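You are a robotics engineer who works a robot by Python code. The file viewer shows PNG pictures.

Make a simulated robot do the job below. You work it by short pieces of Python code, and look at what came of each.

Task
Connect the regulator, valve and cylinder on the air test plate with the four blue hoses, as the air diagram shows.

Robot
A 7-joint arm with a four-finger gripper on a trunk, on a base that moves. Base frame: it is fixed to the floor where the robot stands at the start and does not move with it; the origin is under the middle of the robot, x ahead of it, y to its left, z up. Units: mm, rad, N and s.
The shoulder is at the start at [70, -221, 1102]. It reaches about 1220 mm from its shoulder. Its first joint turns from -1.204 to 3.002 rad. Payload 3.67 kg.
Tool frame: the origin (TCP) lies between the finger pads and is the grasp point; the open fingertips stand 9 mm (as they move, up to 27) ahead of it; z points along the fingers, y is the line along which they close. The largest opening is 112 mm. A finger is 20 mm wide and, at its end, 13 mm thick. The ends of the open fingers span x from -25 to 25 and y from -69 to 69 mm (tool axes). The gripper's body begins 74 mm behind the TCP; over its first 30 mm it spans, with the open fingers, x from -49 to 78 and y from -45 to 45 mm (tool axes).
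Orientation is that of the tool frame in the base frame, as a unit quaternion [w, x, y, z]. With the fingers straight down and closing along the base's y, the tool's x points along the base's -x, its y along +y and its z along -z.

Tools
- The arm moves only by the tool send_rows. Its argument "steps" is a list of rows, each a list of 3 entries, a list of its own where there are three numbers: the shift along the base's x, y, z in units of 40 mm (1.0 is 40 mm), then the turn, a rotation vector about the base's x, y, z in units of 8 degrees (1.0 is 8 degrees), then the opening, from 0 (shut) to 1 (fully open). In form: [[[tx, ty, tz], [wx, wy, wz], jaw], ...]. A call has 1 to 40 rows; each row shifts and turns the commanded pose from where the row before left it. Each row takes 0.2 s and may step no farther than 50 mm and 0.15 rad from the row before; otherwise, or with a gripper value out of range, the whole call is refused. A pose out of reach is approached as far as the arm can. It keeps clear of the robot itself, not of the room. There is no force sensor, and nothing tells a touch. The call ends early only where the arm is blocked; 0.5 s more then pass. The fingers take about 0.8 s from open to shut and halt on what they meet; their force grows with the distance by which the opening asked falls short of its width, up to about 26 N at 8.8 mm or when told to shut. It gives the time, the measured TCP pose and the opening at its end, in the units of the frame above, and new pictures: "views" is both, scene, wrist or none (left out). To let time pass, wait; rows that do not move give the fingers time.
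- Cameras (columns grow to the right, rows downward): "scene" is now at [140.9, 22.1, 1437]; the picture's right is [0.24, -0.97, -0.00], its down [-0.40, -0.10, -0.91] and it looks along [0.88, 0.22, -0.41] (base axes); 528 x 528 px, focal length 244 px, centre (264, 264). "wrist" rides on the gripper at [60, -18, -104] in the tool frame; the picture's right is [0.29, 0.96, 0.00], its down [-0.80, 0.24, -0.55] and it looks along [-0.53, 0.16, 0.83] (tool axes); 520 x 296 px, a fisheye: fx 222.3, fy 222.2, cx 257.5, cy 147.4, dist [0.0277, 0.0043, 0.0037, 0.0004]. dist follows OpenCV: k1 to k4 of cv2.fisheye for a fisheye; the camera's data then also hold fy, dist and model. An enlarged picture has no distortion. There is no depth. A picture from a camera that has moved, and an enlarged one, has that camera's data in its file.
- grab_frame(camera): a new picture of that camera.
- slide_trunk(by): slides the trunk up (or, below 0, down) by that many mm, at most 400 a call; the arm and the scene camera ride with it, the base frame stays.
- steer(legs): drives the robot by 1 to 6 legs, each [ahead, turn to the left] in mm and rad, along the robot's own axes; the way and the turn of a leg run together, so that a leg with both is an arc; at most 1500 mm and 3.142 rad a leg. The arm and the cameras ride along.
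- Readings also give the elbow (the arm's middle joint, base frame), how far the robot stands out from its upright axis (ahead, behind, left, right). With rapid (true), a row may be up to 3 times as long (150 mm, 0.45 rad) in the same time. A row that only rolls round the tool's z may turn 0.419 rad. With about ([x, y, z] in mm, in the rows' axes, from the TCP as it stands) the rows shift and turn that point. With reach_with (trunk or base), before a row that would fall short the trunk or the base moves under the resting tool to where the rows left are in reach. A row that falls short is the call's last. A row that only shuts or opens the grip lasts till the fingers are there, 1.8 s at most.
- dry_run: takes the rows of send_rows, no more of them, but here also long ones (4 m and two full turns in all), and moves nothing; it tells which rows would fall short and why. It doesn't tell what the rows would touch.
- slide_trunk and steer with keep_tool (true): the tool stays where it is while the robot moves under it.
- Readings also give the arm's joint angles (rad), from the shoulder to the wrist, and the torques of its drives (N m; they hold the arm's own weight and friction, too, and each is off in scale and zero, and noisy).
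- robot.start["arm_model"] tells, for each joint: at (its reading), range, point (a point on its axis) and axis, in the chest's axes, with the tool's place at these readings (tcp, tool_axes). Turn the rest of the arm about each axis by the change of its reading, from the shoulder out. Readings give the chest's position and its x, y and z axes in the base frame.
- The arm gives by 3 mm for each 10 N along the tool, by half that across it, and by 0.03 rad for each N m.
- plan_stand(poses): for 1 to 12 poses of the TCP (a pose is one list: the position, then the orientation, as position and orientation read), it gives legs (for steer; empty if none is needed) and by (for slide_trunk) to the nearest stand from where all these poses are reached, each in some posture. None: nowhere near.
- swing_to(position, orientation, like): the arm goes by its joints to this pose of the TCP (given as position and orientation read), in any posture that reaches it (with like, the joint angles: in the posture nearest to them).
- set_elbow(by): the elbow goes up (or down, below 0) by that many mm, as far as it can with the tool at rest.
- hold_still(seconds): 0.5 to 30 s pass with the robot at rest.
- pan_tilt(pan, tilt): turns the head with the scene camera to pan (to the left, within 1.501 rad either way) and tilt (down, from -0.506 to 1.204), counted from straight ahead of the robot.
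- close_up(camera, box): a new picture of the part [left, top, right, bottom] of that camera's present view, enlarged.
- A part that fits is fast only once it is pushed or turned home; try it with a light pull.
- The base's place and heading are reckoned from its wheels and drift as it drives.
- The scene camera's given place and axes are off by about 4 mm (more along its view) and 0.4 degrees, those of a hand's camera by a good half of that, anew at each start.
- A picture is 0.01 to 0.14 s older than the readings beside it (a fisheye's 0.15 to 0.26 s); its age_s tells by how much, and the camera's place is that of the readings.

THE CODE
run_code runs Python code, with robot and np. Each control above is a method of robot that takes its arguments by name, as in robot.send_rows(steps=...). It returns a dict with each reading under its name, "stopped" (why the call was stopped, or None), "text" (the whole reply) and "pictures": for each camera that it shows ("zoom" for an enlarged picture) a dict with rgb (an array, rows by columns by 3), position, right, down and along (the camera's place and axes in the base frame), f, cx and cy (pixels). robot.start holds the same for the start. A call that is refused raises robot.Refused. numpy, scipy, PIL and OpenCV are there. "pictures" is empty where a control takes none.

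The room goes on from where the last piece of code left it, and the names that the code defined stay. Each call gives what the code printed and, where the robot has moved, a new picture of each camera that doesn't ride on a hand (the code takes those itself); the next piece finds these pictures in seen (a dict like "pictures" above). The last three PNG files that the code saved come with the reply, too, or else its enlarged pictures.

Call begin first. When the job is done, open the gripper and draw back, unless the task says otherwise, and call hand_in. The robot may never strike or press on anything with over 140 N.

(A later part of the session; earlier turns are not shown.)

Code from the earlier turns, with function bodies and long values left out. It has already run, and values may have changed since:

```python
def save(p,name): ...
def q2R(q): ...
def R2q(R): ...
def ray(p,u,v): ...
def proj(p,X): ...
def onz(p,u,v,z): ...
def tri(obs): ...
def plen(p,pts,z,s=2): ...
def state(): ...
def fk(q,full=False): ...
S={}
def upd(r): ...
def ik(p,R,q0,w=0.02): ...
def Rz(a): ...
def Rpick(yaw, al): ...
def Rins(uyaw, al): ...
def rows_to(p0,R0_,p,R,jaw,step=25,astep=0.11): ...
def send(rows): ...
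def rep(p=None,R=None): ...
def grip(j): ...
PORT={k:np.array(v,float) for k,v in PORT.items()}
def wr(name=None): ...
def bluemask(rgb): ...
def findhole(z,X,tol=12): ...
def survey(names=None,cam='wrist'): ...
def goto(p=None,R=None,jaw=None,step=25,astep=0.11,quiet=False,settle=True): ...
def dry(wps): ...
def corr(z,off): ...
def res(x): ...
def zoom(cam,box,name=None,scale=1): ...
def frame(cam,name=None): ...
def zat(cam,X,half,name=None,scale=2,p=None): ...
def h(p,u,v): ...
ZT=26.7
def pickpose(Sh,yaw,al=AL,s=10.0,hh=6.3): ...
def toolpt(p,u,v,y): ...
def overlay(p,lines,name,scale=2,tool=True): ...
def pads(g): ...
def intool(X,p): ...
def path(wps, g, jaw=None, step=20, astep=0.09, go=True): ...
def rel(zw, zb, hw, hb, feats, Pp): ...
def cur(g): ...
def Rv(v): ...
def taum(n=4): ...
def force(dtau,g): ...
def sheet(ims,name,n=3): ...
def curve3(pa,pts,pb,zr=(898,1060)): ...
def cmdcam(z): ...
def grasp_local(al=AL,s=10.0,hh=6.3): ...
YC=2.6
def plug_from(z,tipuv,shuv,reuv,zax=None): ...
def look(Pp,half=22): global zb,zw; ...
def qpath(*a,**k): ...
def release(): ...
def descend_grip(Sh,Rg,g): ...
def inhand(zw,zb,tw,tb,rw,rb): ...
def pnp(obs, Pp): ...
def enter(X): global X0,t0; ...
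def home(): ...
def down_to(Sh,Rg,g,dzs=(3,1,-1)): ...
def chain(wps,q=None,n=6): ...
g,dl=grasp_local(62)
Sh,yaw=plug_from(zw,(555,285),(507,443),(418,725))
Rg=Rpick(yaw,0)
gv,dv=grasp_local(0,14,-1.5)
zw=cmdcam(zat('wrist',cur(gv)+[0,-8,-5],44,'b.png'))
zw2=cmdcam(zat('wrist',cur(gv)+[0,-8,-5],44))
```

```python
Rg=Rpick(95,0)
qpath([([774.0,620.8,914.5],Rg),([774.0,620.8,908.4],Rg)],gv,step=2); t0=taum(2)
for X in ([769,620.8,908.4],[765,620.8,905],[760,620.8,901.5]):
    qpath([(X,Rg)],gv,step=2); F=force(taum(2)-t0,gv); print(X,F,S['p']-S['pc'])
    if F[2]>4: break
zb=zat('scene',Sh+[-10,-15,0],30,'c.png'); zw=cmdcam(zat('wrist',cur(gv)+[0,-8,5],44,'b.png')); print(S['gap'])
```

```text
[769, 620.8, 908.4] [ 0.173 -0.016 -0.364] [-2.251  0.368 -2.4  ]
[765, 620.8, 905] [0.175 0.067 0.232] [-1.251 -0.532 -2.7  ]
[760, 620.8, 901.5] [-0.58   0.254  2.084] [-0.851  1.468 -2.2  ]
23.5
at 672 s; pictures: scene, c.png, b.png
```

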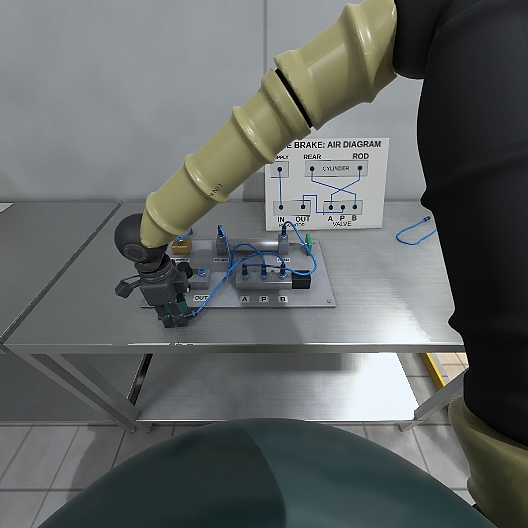

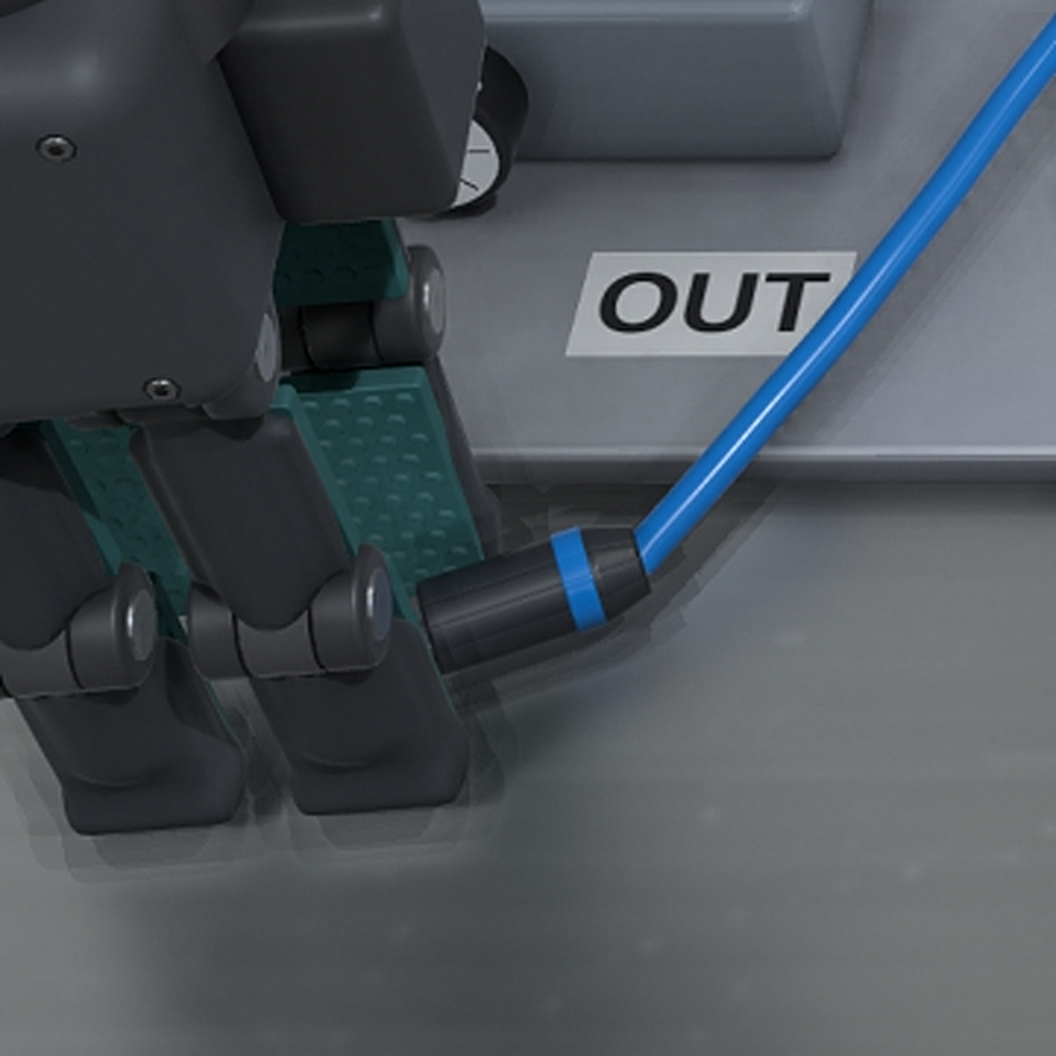

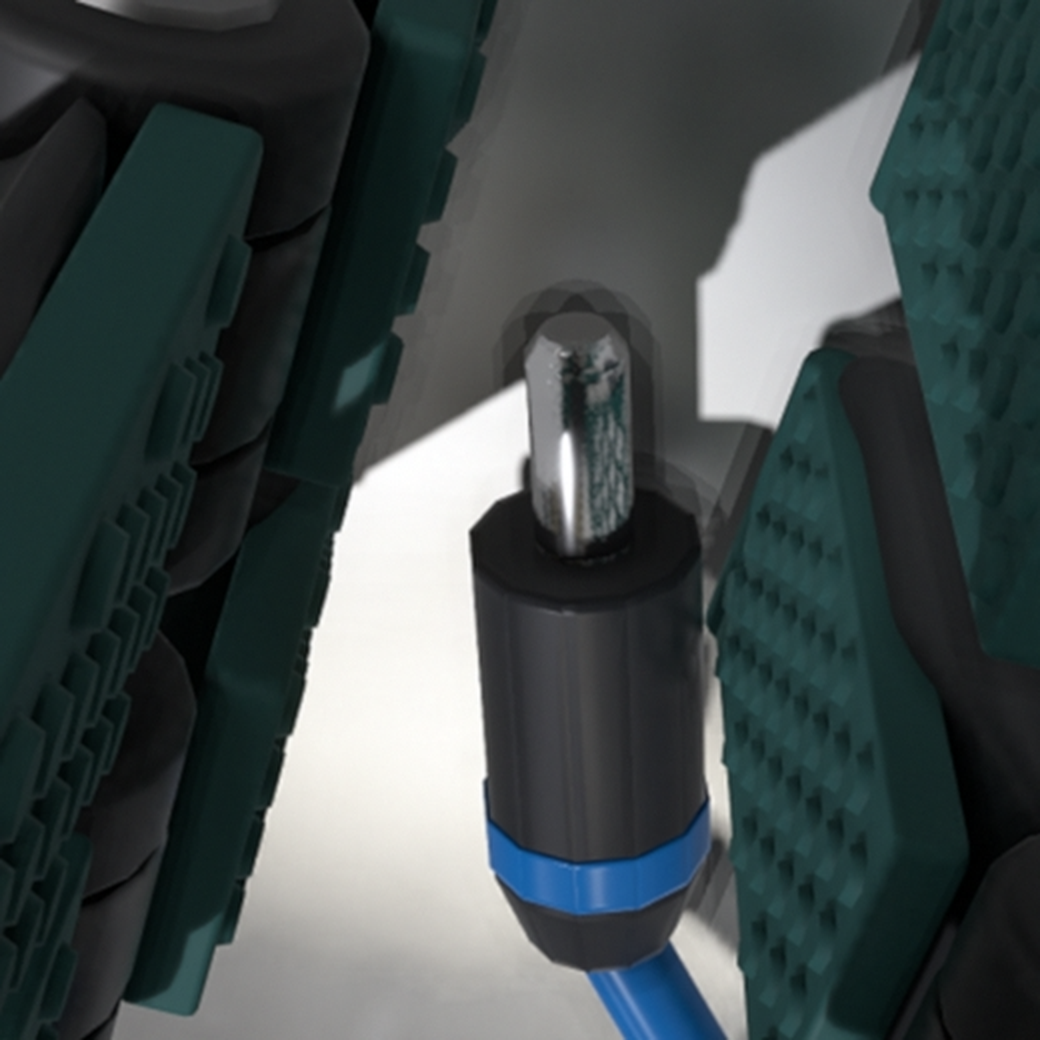

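```python
Sh2,yaw2=plug_from(zw,(578,328),(585,545),(602,915))
Rg=Rpick(98,0); gc=np.array([-25,YC,ZT]); print('corner',cur(gc))
d98=Rg[:,0]
C=np.r_[(Sh2-14*d98)[:2]+[-1.5,0],cur(gc)[2]+0.3]
qpath([(np.r_[cur(gc)[0],C[1],C[2]],Rg)],gc,step=2)
qpath([(C,Rg)],gc,jaw=0.15,step=1); grip(0.15)
zb=zat('scene',Sh+[-10,-15,0],30,'c.png'); zw=cmdcam(zat('wrist',cur(gv)+[0,-8,5],44,'b.png')); print(S['gap'],cur(gc))
```

```text
tip [758.156 624.956 906.8  ] sh [763.813 611.667 906.8  ] rear [775.382 585.332 906.8  ] yaw 113.49606394657154 len 14.443324395922462 28.764212437472143
corner [761.22  606.853 903.   ]
gap 17.0
17.0 [764.261 597.803 903.3  ]
at 676 s; pictures: scene, c.png, b.png
```

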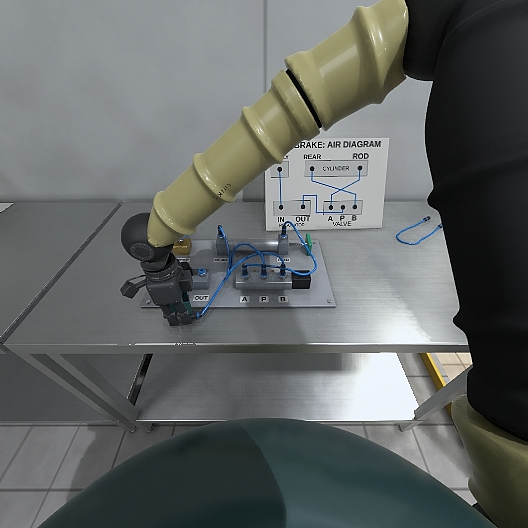

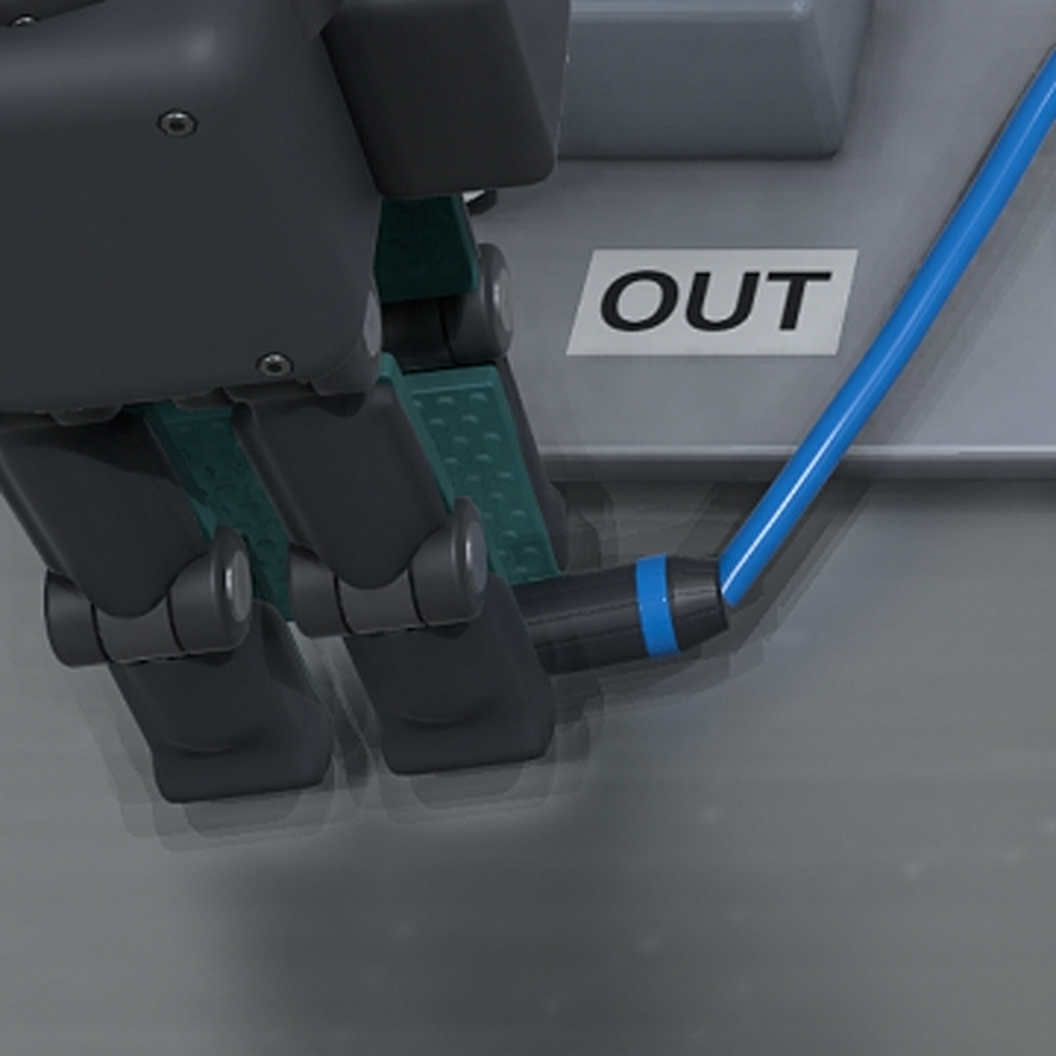

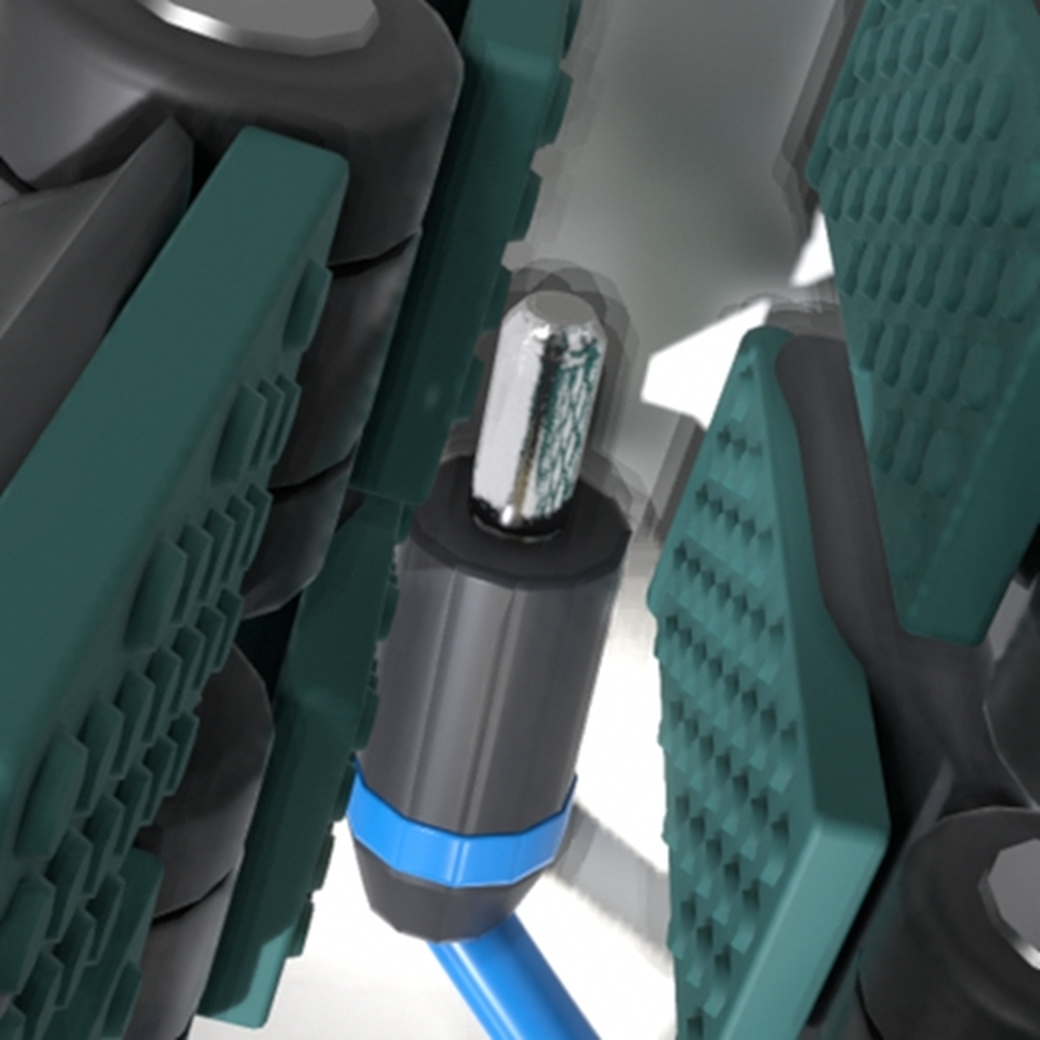

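```python
Sh2,yaw2=plug_from(zw,(560,308),(520,522),(450,885))
print('s',(Sh2-cur(gc))@d98)
grip(0.18)
C=cur(gc)-7*d98+[0,0,0.7]
qpath([(C,Rg)],gc,step=2)
qpath([(C+[0,0,0.5],Rpick(98,30))],gc,astep=0.06)
zb=zat('scene',Sh+[-10,-15,0],30,'c.png'); zw=cmdcam(zat('wrist',cur(gc)+[0,5,5],44,'b.png')); print(S['gap'],cur(gc),S['p']-S['pc'],S['q'])
```

```text
tip [759.314 615.925 906.8  ] sh [762.997 602.006 906.8  ] rear [770.141 574.474 906.8  ] yaw 104.6392514253417 len 14.39805563537298 28.44409634110038
s 4.33822228583595
gap 19.7
19.7 [765.236 590.871 904.5  ] [-2.106 -0.629 -1.023] [ 2.189  0.29   1.044  2.201  1.984  0.48  -0.108]
at 680 s; pictures: scene, c.png, b.png
```

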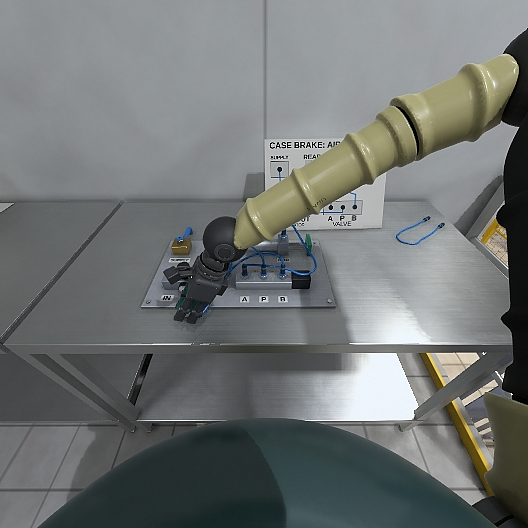

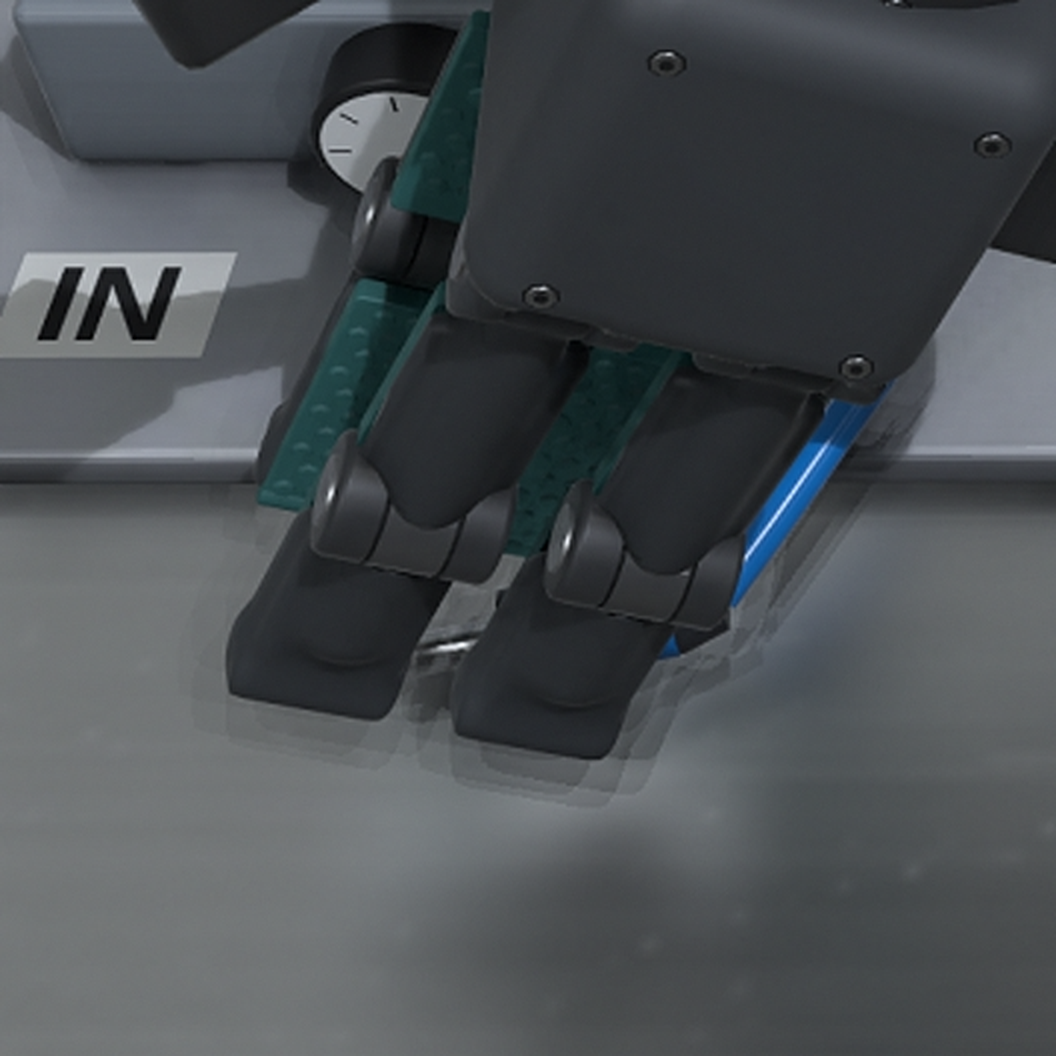

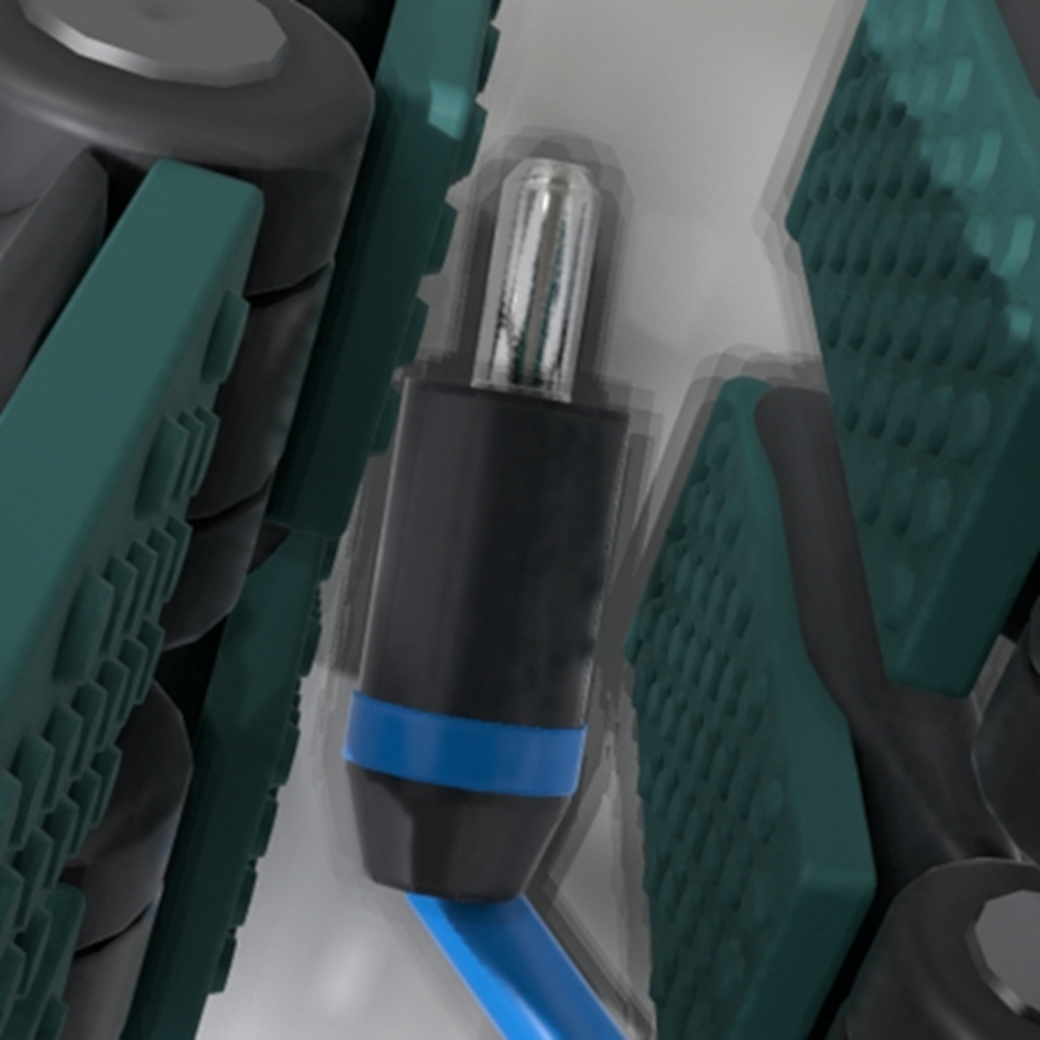

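```python
Sh,yaw=plug_from(zw,(553,162),(516,395),(452,885))
dry([(cur(gc)+[0,0,8]-Rpick(100,62)@gc,Rpick(100,62))])
C=cur(gc)
qpath([(C+[0,0,5],Rpick(99,36)),(C+[0,0,7],Rpick(100,62))],gc,jaw=0.22,astep=0.04)
zb=zat('scene',Sh+[10,-35,10],45,'c.png'); zw=cmdcam(zat('wrist',Sh,44,'b.png')); print(S['gap'],cur(gc),S['p']-S['pc'],S['q'],S['r']['elbow'])
```

```text
tip [759.615 616.841 906.8  ] sh [762.961 603.232 906.8  ] rear [770.893 574.444 906.8  ] yaw 104.89592319863385 len 14.014742979083566 29.860169073319017
every row is in reach
24.8 [765.236 590.871 911.5  ] [-0.731  0.138 -1.109] [ 1.763  0.621  1.25   2.264  1.995  0.267 -0.485] [782.3, -77.8, 1172.1]
at 684 s; pictures: scene, c.png, b.png
```

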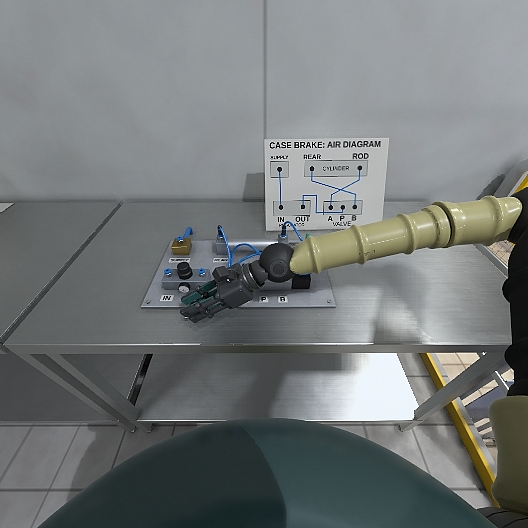

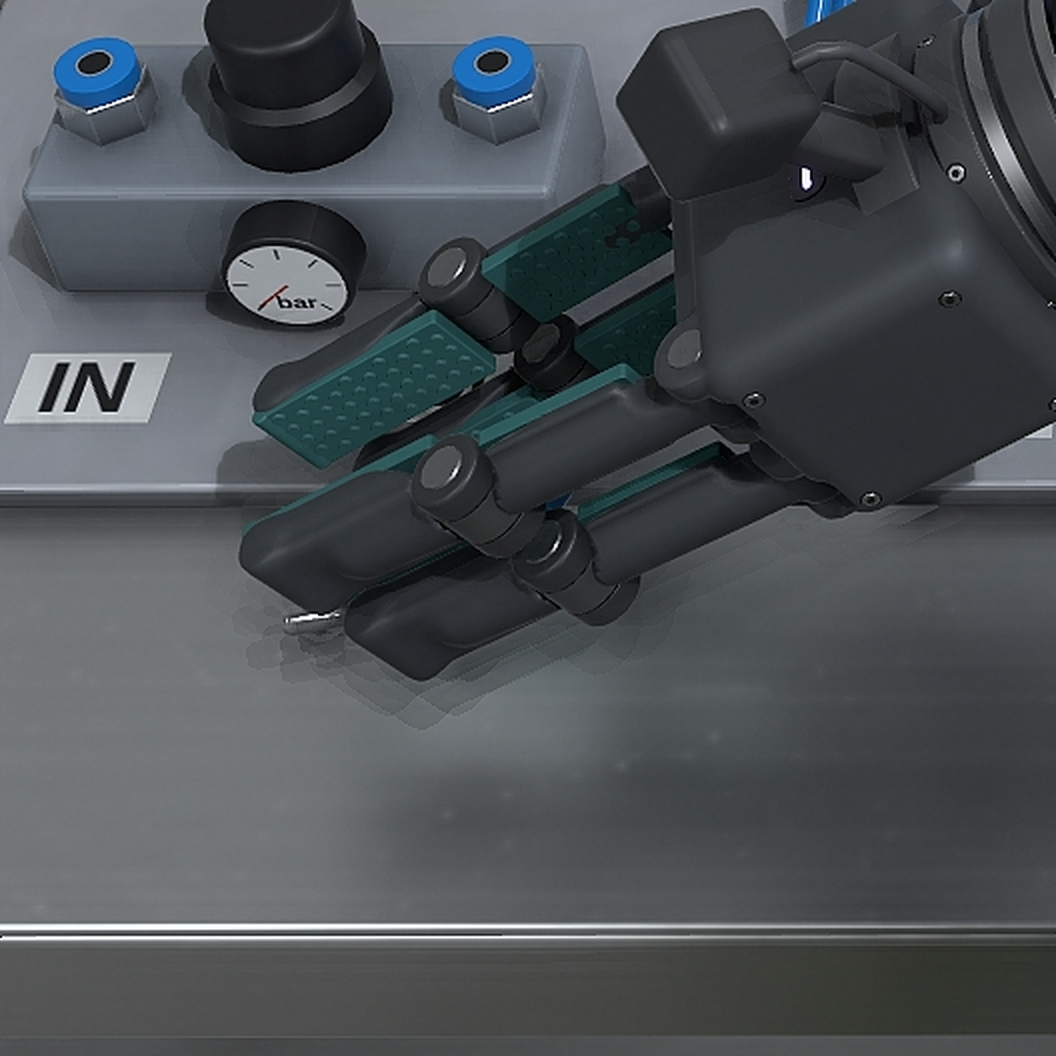

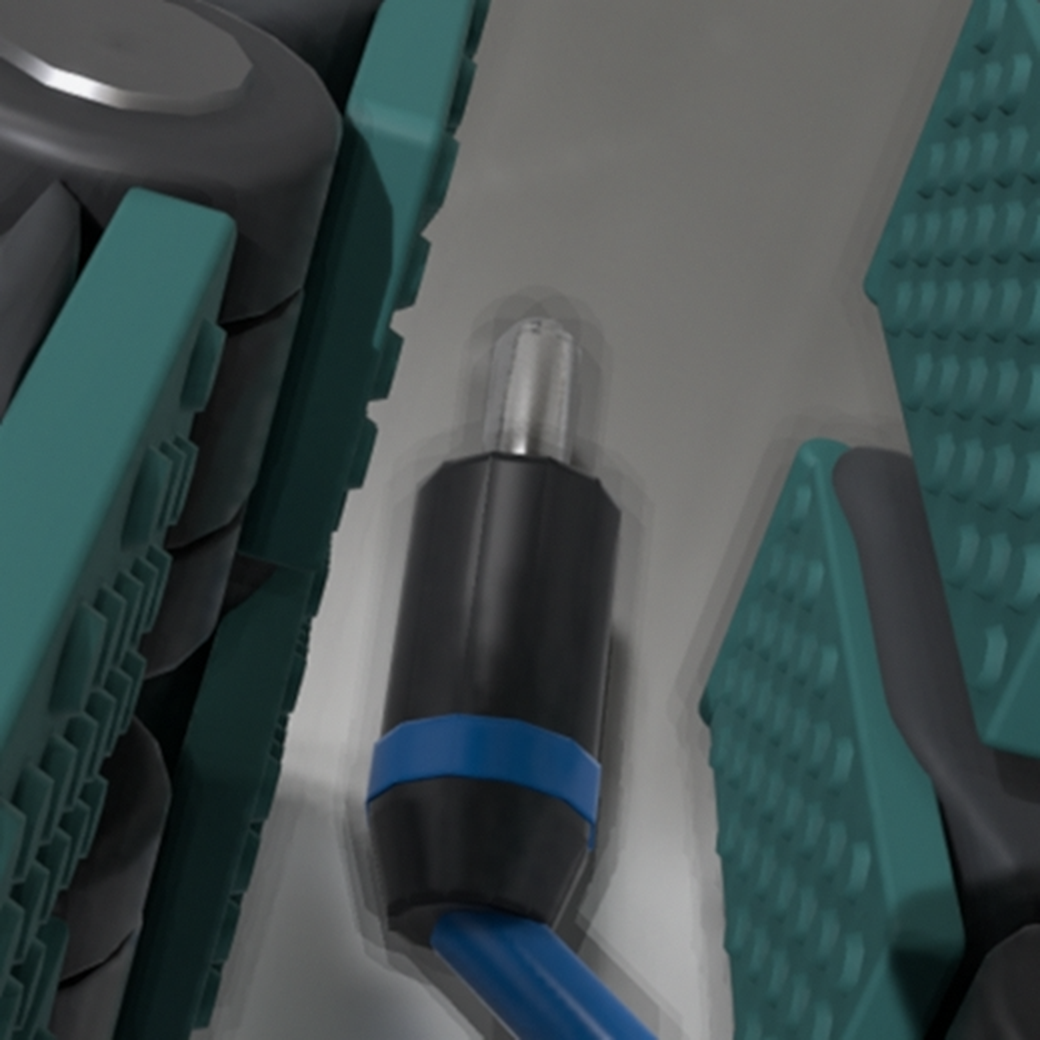

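```python
Sh,yaw=plug_from(zw,(537,322),(517,502),(470,932))
Rg=Rpick(102,62); Sh=Sh+[0.4,0,0]
qpath([(Sh+[0,0,8],Rg)],g,step=3); t0=taum(2)
for dz in (2,0.5,-0.5):
    qpath([(Sh+[0,0,dz],Rg)],g,step=2); F=force(taum(2)-t0,g); print(dz,'F',F,S['p']-S['pc'])
    if F[2]>2.5: break
grip(0)
qpath([(Sh+[0,0,25],Rg)],g,step=6)
zw=zoom('wrist',[205,80,293,168],'b.png',2); zb=zat('scene',cur(g),22,'c.png'); print(S['gap'])
```

```text
tip [759.034 618.126 906.8  ] sh [762.54  604.072 906.8  ] rear [769.926 574.653 906.8  ] yaw 104.06594949725762 len 14.485139184007066 30.332079489332244
2 F [ 0.004 -0.81   0.142] [ 0.363 -1.77  -1.609]
0.5 F [0.52  0.042 1.691] [-1.537 -0.27  -1.209]
-0.5 F [0.295 0.412 2.044] [-1.537 -0.27  -0.209]
gap 13.8
13.8
at 691 s; pictures: scene, b.png, c.png
```

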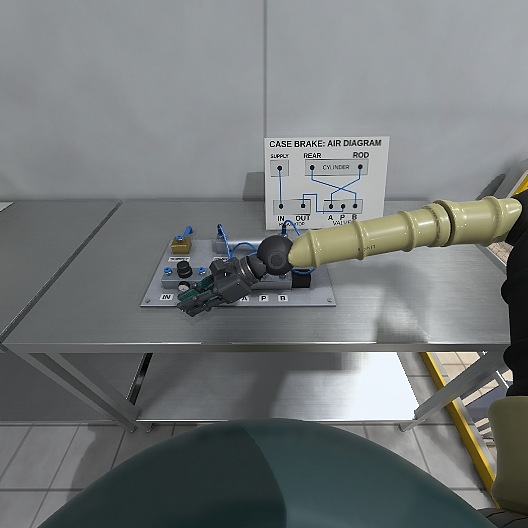

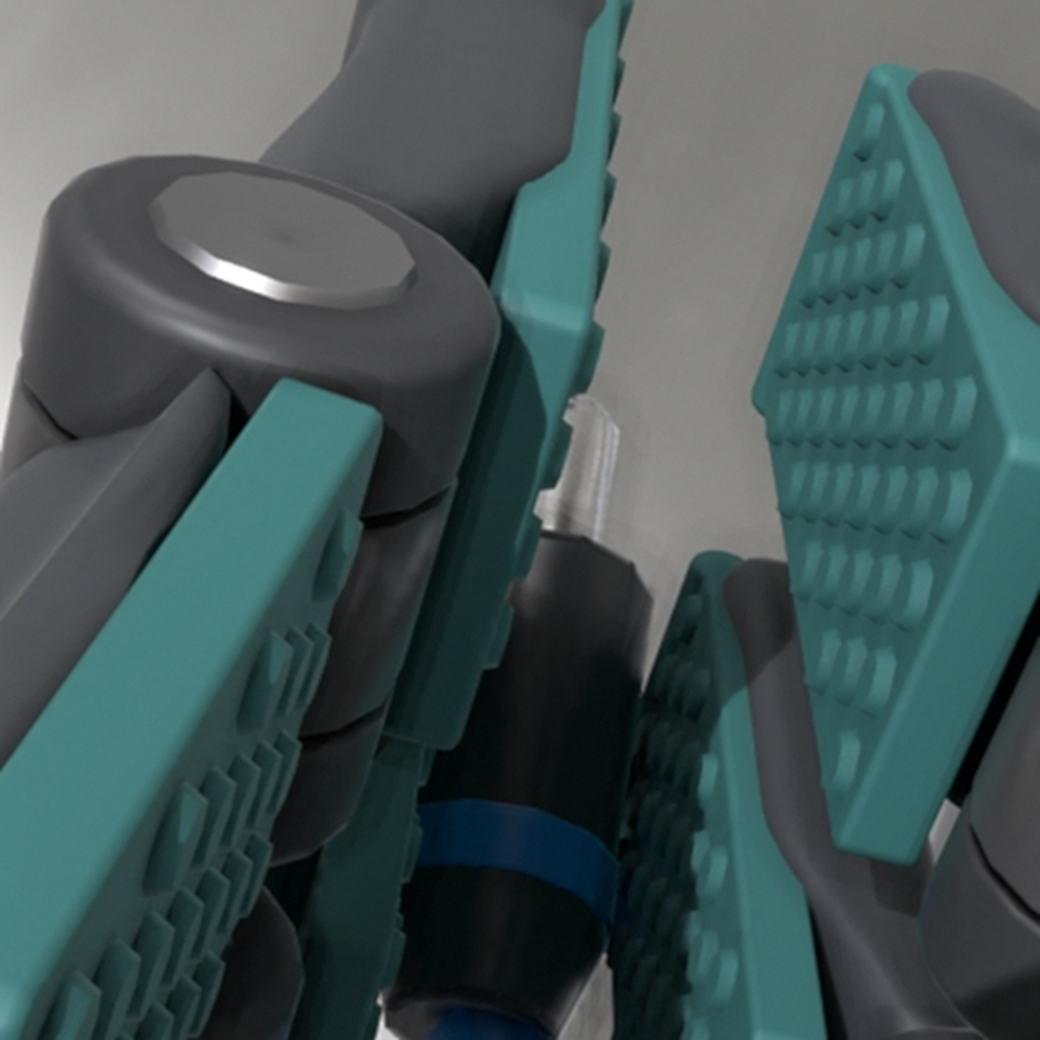

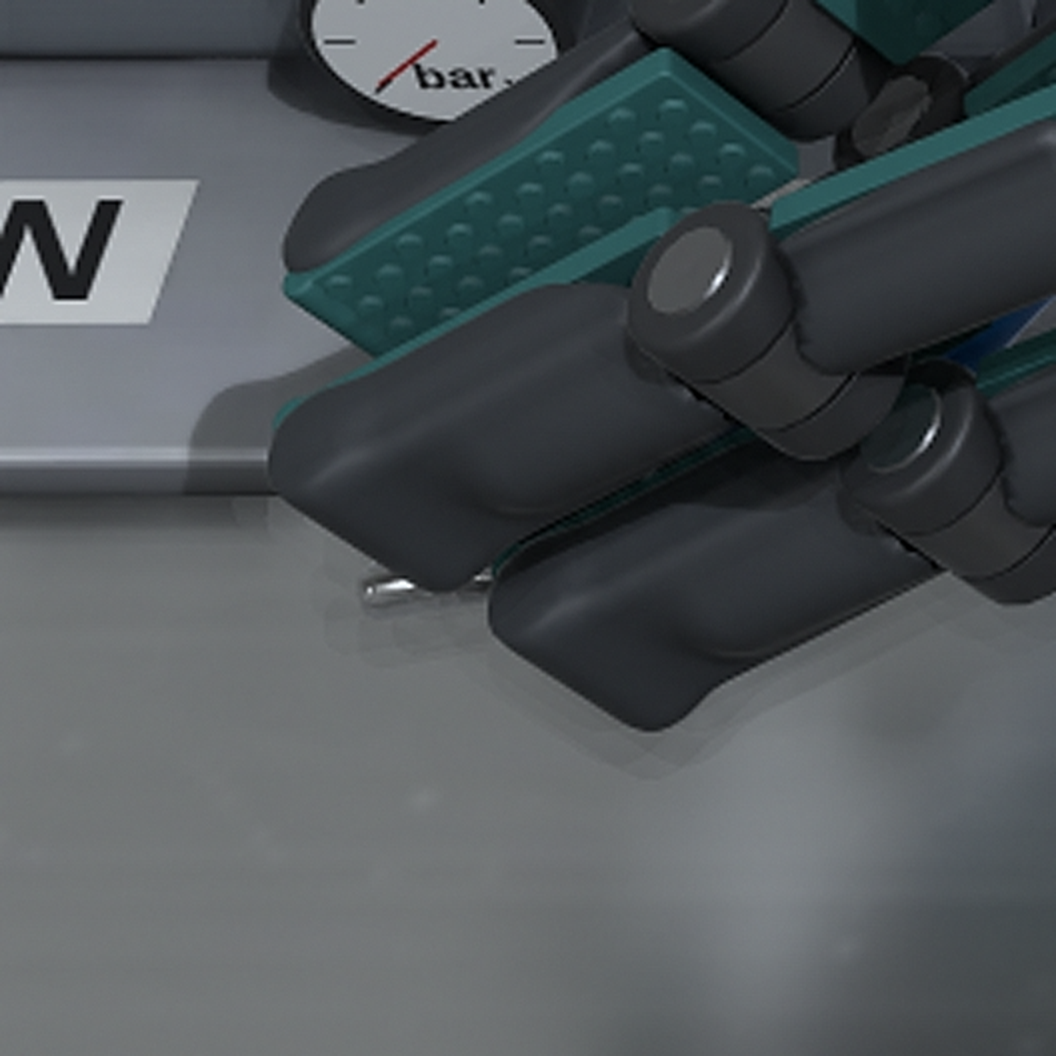

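```python
gt=g+13.3*dl; Pp=PORT['OUT'].copy(); Ri=Rins(190,61.5)
qpath([([765,605,960],Rpick(102,45)),([775,600,985],Rpick(105,0)),([785,595,990],Rins(120,61.5)),([800,590,990],Ri)],gt,step=10,astep=0.07)
zs=zoom('scene',[150,190,320,360],'a.png',2); pw=frame('wrist','b.png'); print(S['q'],S['gap'])
```

```text
[ 2.353  0.157  1.236  2.25   1.573  1.096 -1.237] 13.8
at 701 s; pictures: scene, a.png, b.png
```

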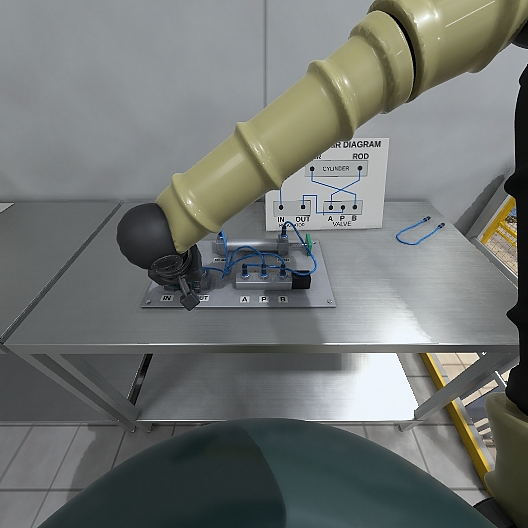

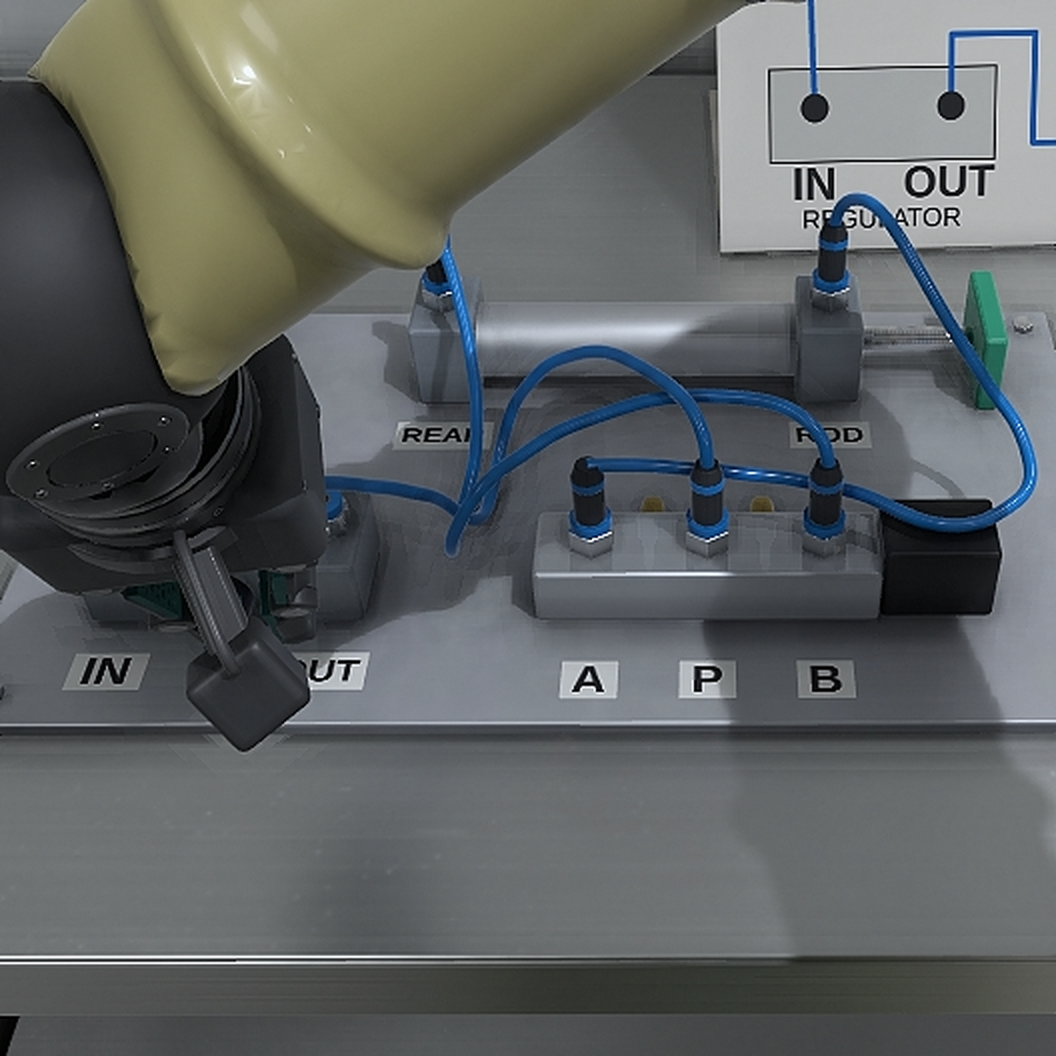

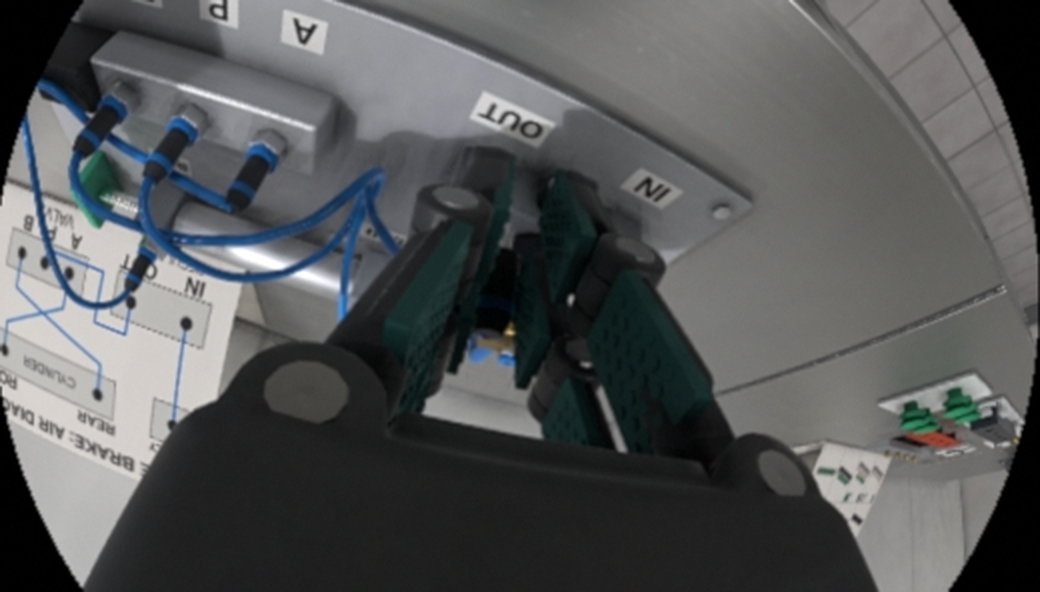

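```python
qpath([(Pp+[-40,-6,22],Ri),(Pp+[-6,-2,12],Ri)],gt,step=6)
look(Pp,26); print(S['p']-S['pc'],S['gap'],S['q']); pw=frame('wrist','a.png')
```

```text
[-0.137  0.815 -1.344] 13.8 [ 2.295  0.173  1.159  2.161  1.518  1.059 -1.332]
at 704 s; pictures: scene, b.png, c.png, a.png
```

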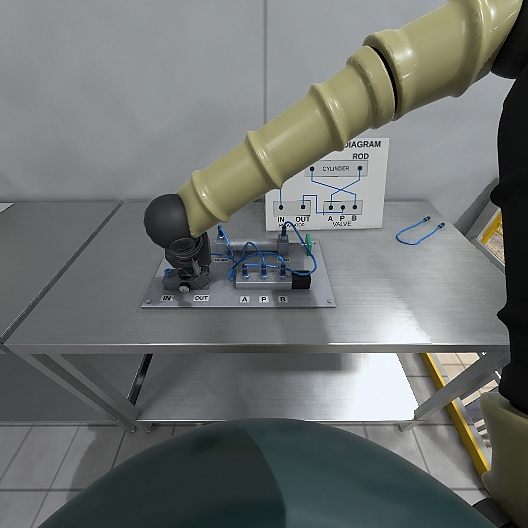

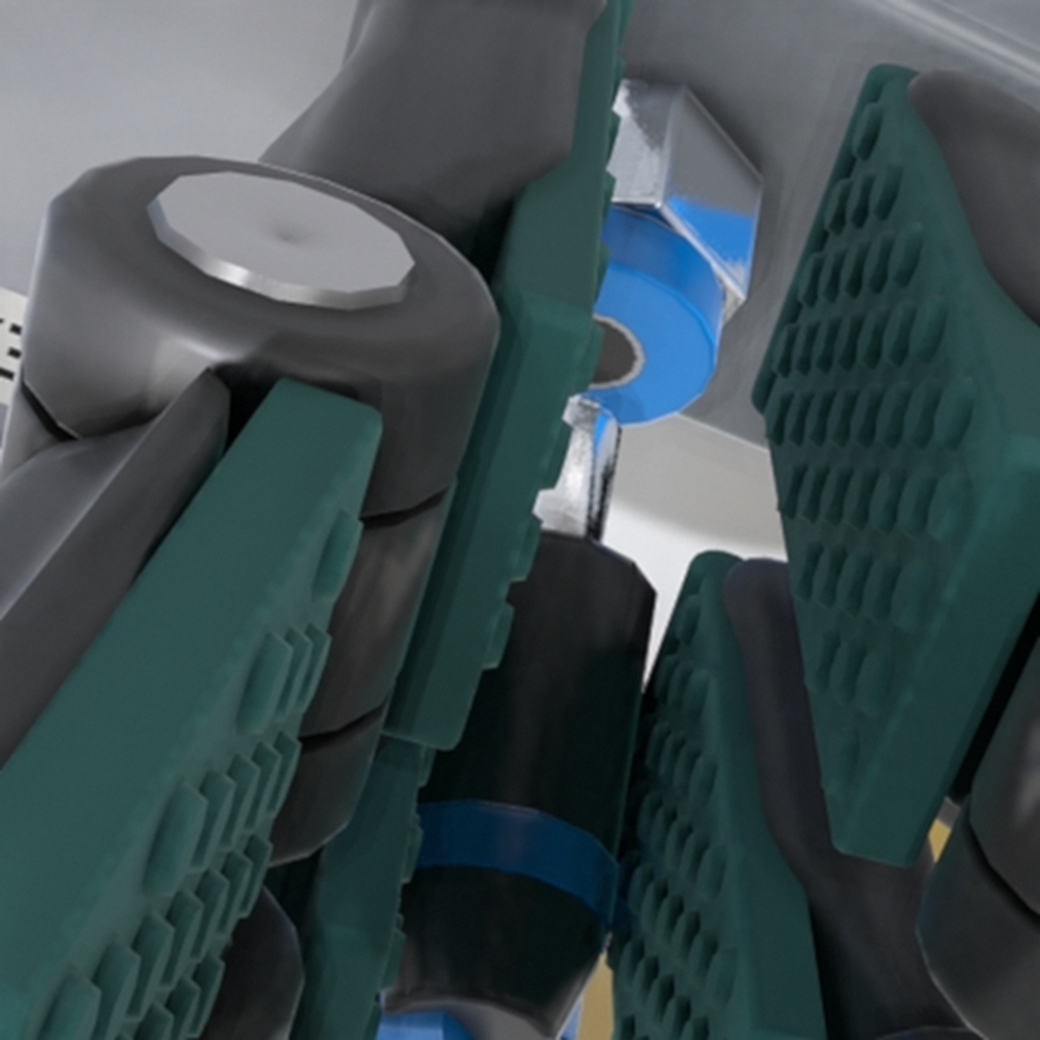

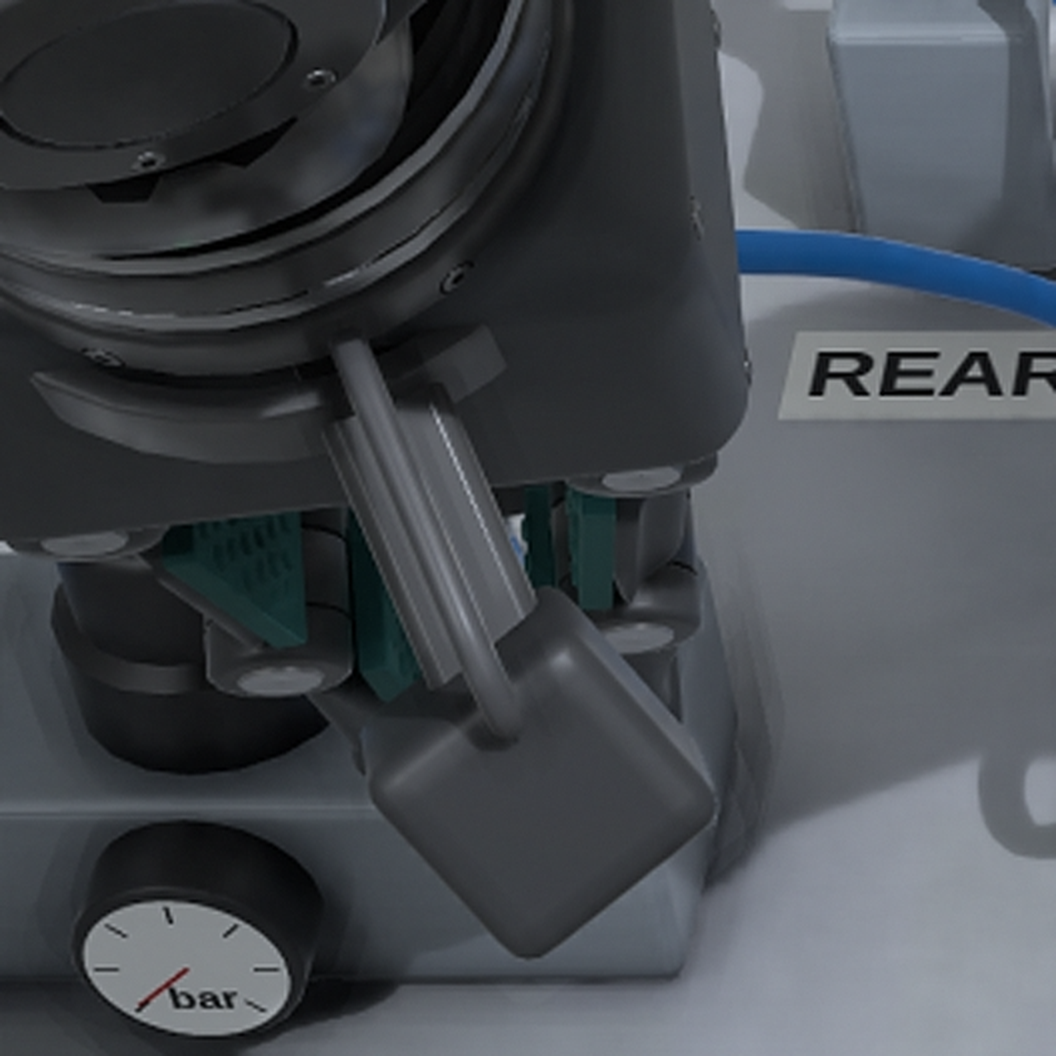

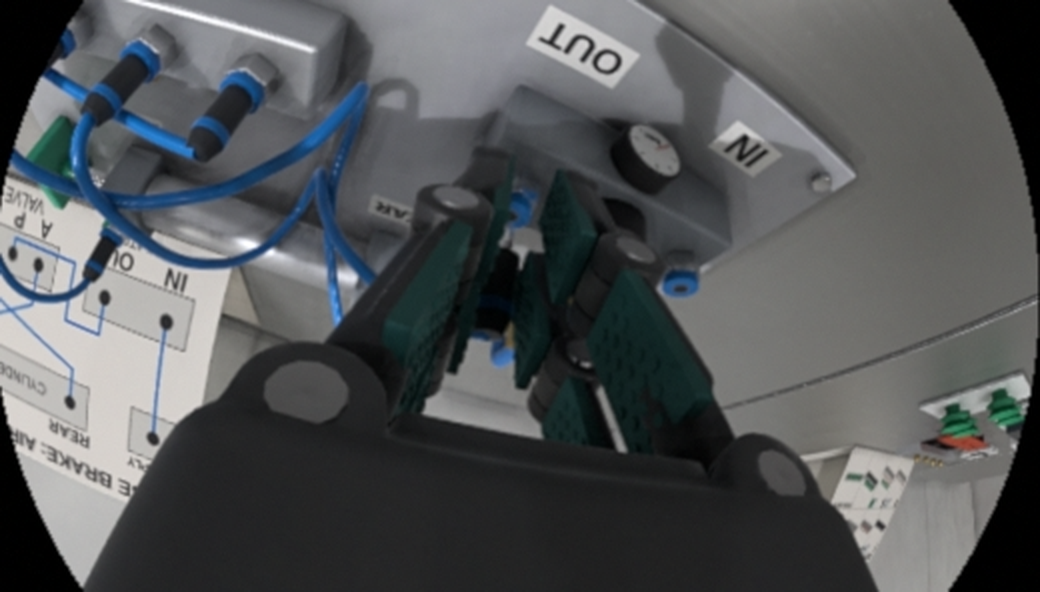

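```python
zc=cmdcam(zw)
Hc=onz(zc,595/2,349/2,Pp[2]+1.2); print('hole (cmd frame)',Hc,'tip',cur(gt),'proj gt',2*np.array(proj(zc,cur(gt))))
qpath([(np.r_[Hc[0]-0.5,Hc[1]-1.0,Pp[2]+7.2],Ri)],gt,step=2)
look(Pp,26); print(S['p']-S['pc'],cur(gt))
```

```text
hole (cmd frame) [870.847 587.443 959.354] tip [865.465 585.415 970.154] proj gt [576.55  423.631]
[-1.519 -0.314 -0.244] [870.347 586.443 965.354]
at 705 s; pictures: scene, b.png, c.png
```

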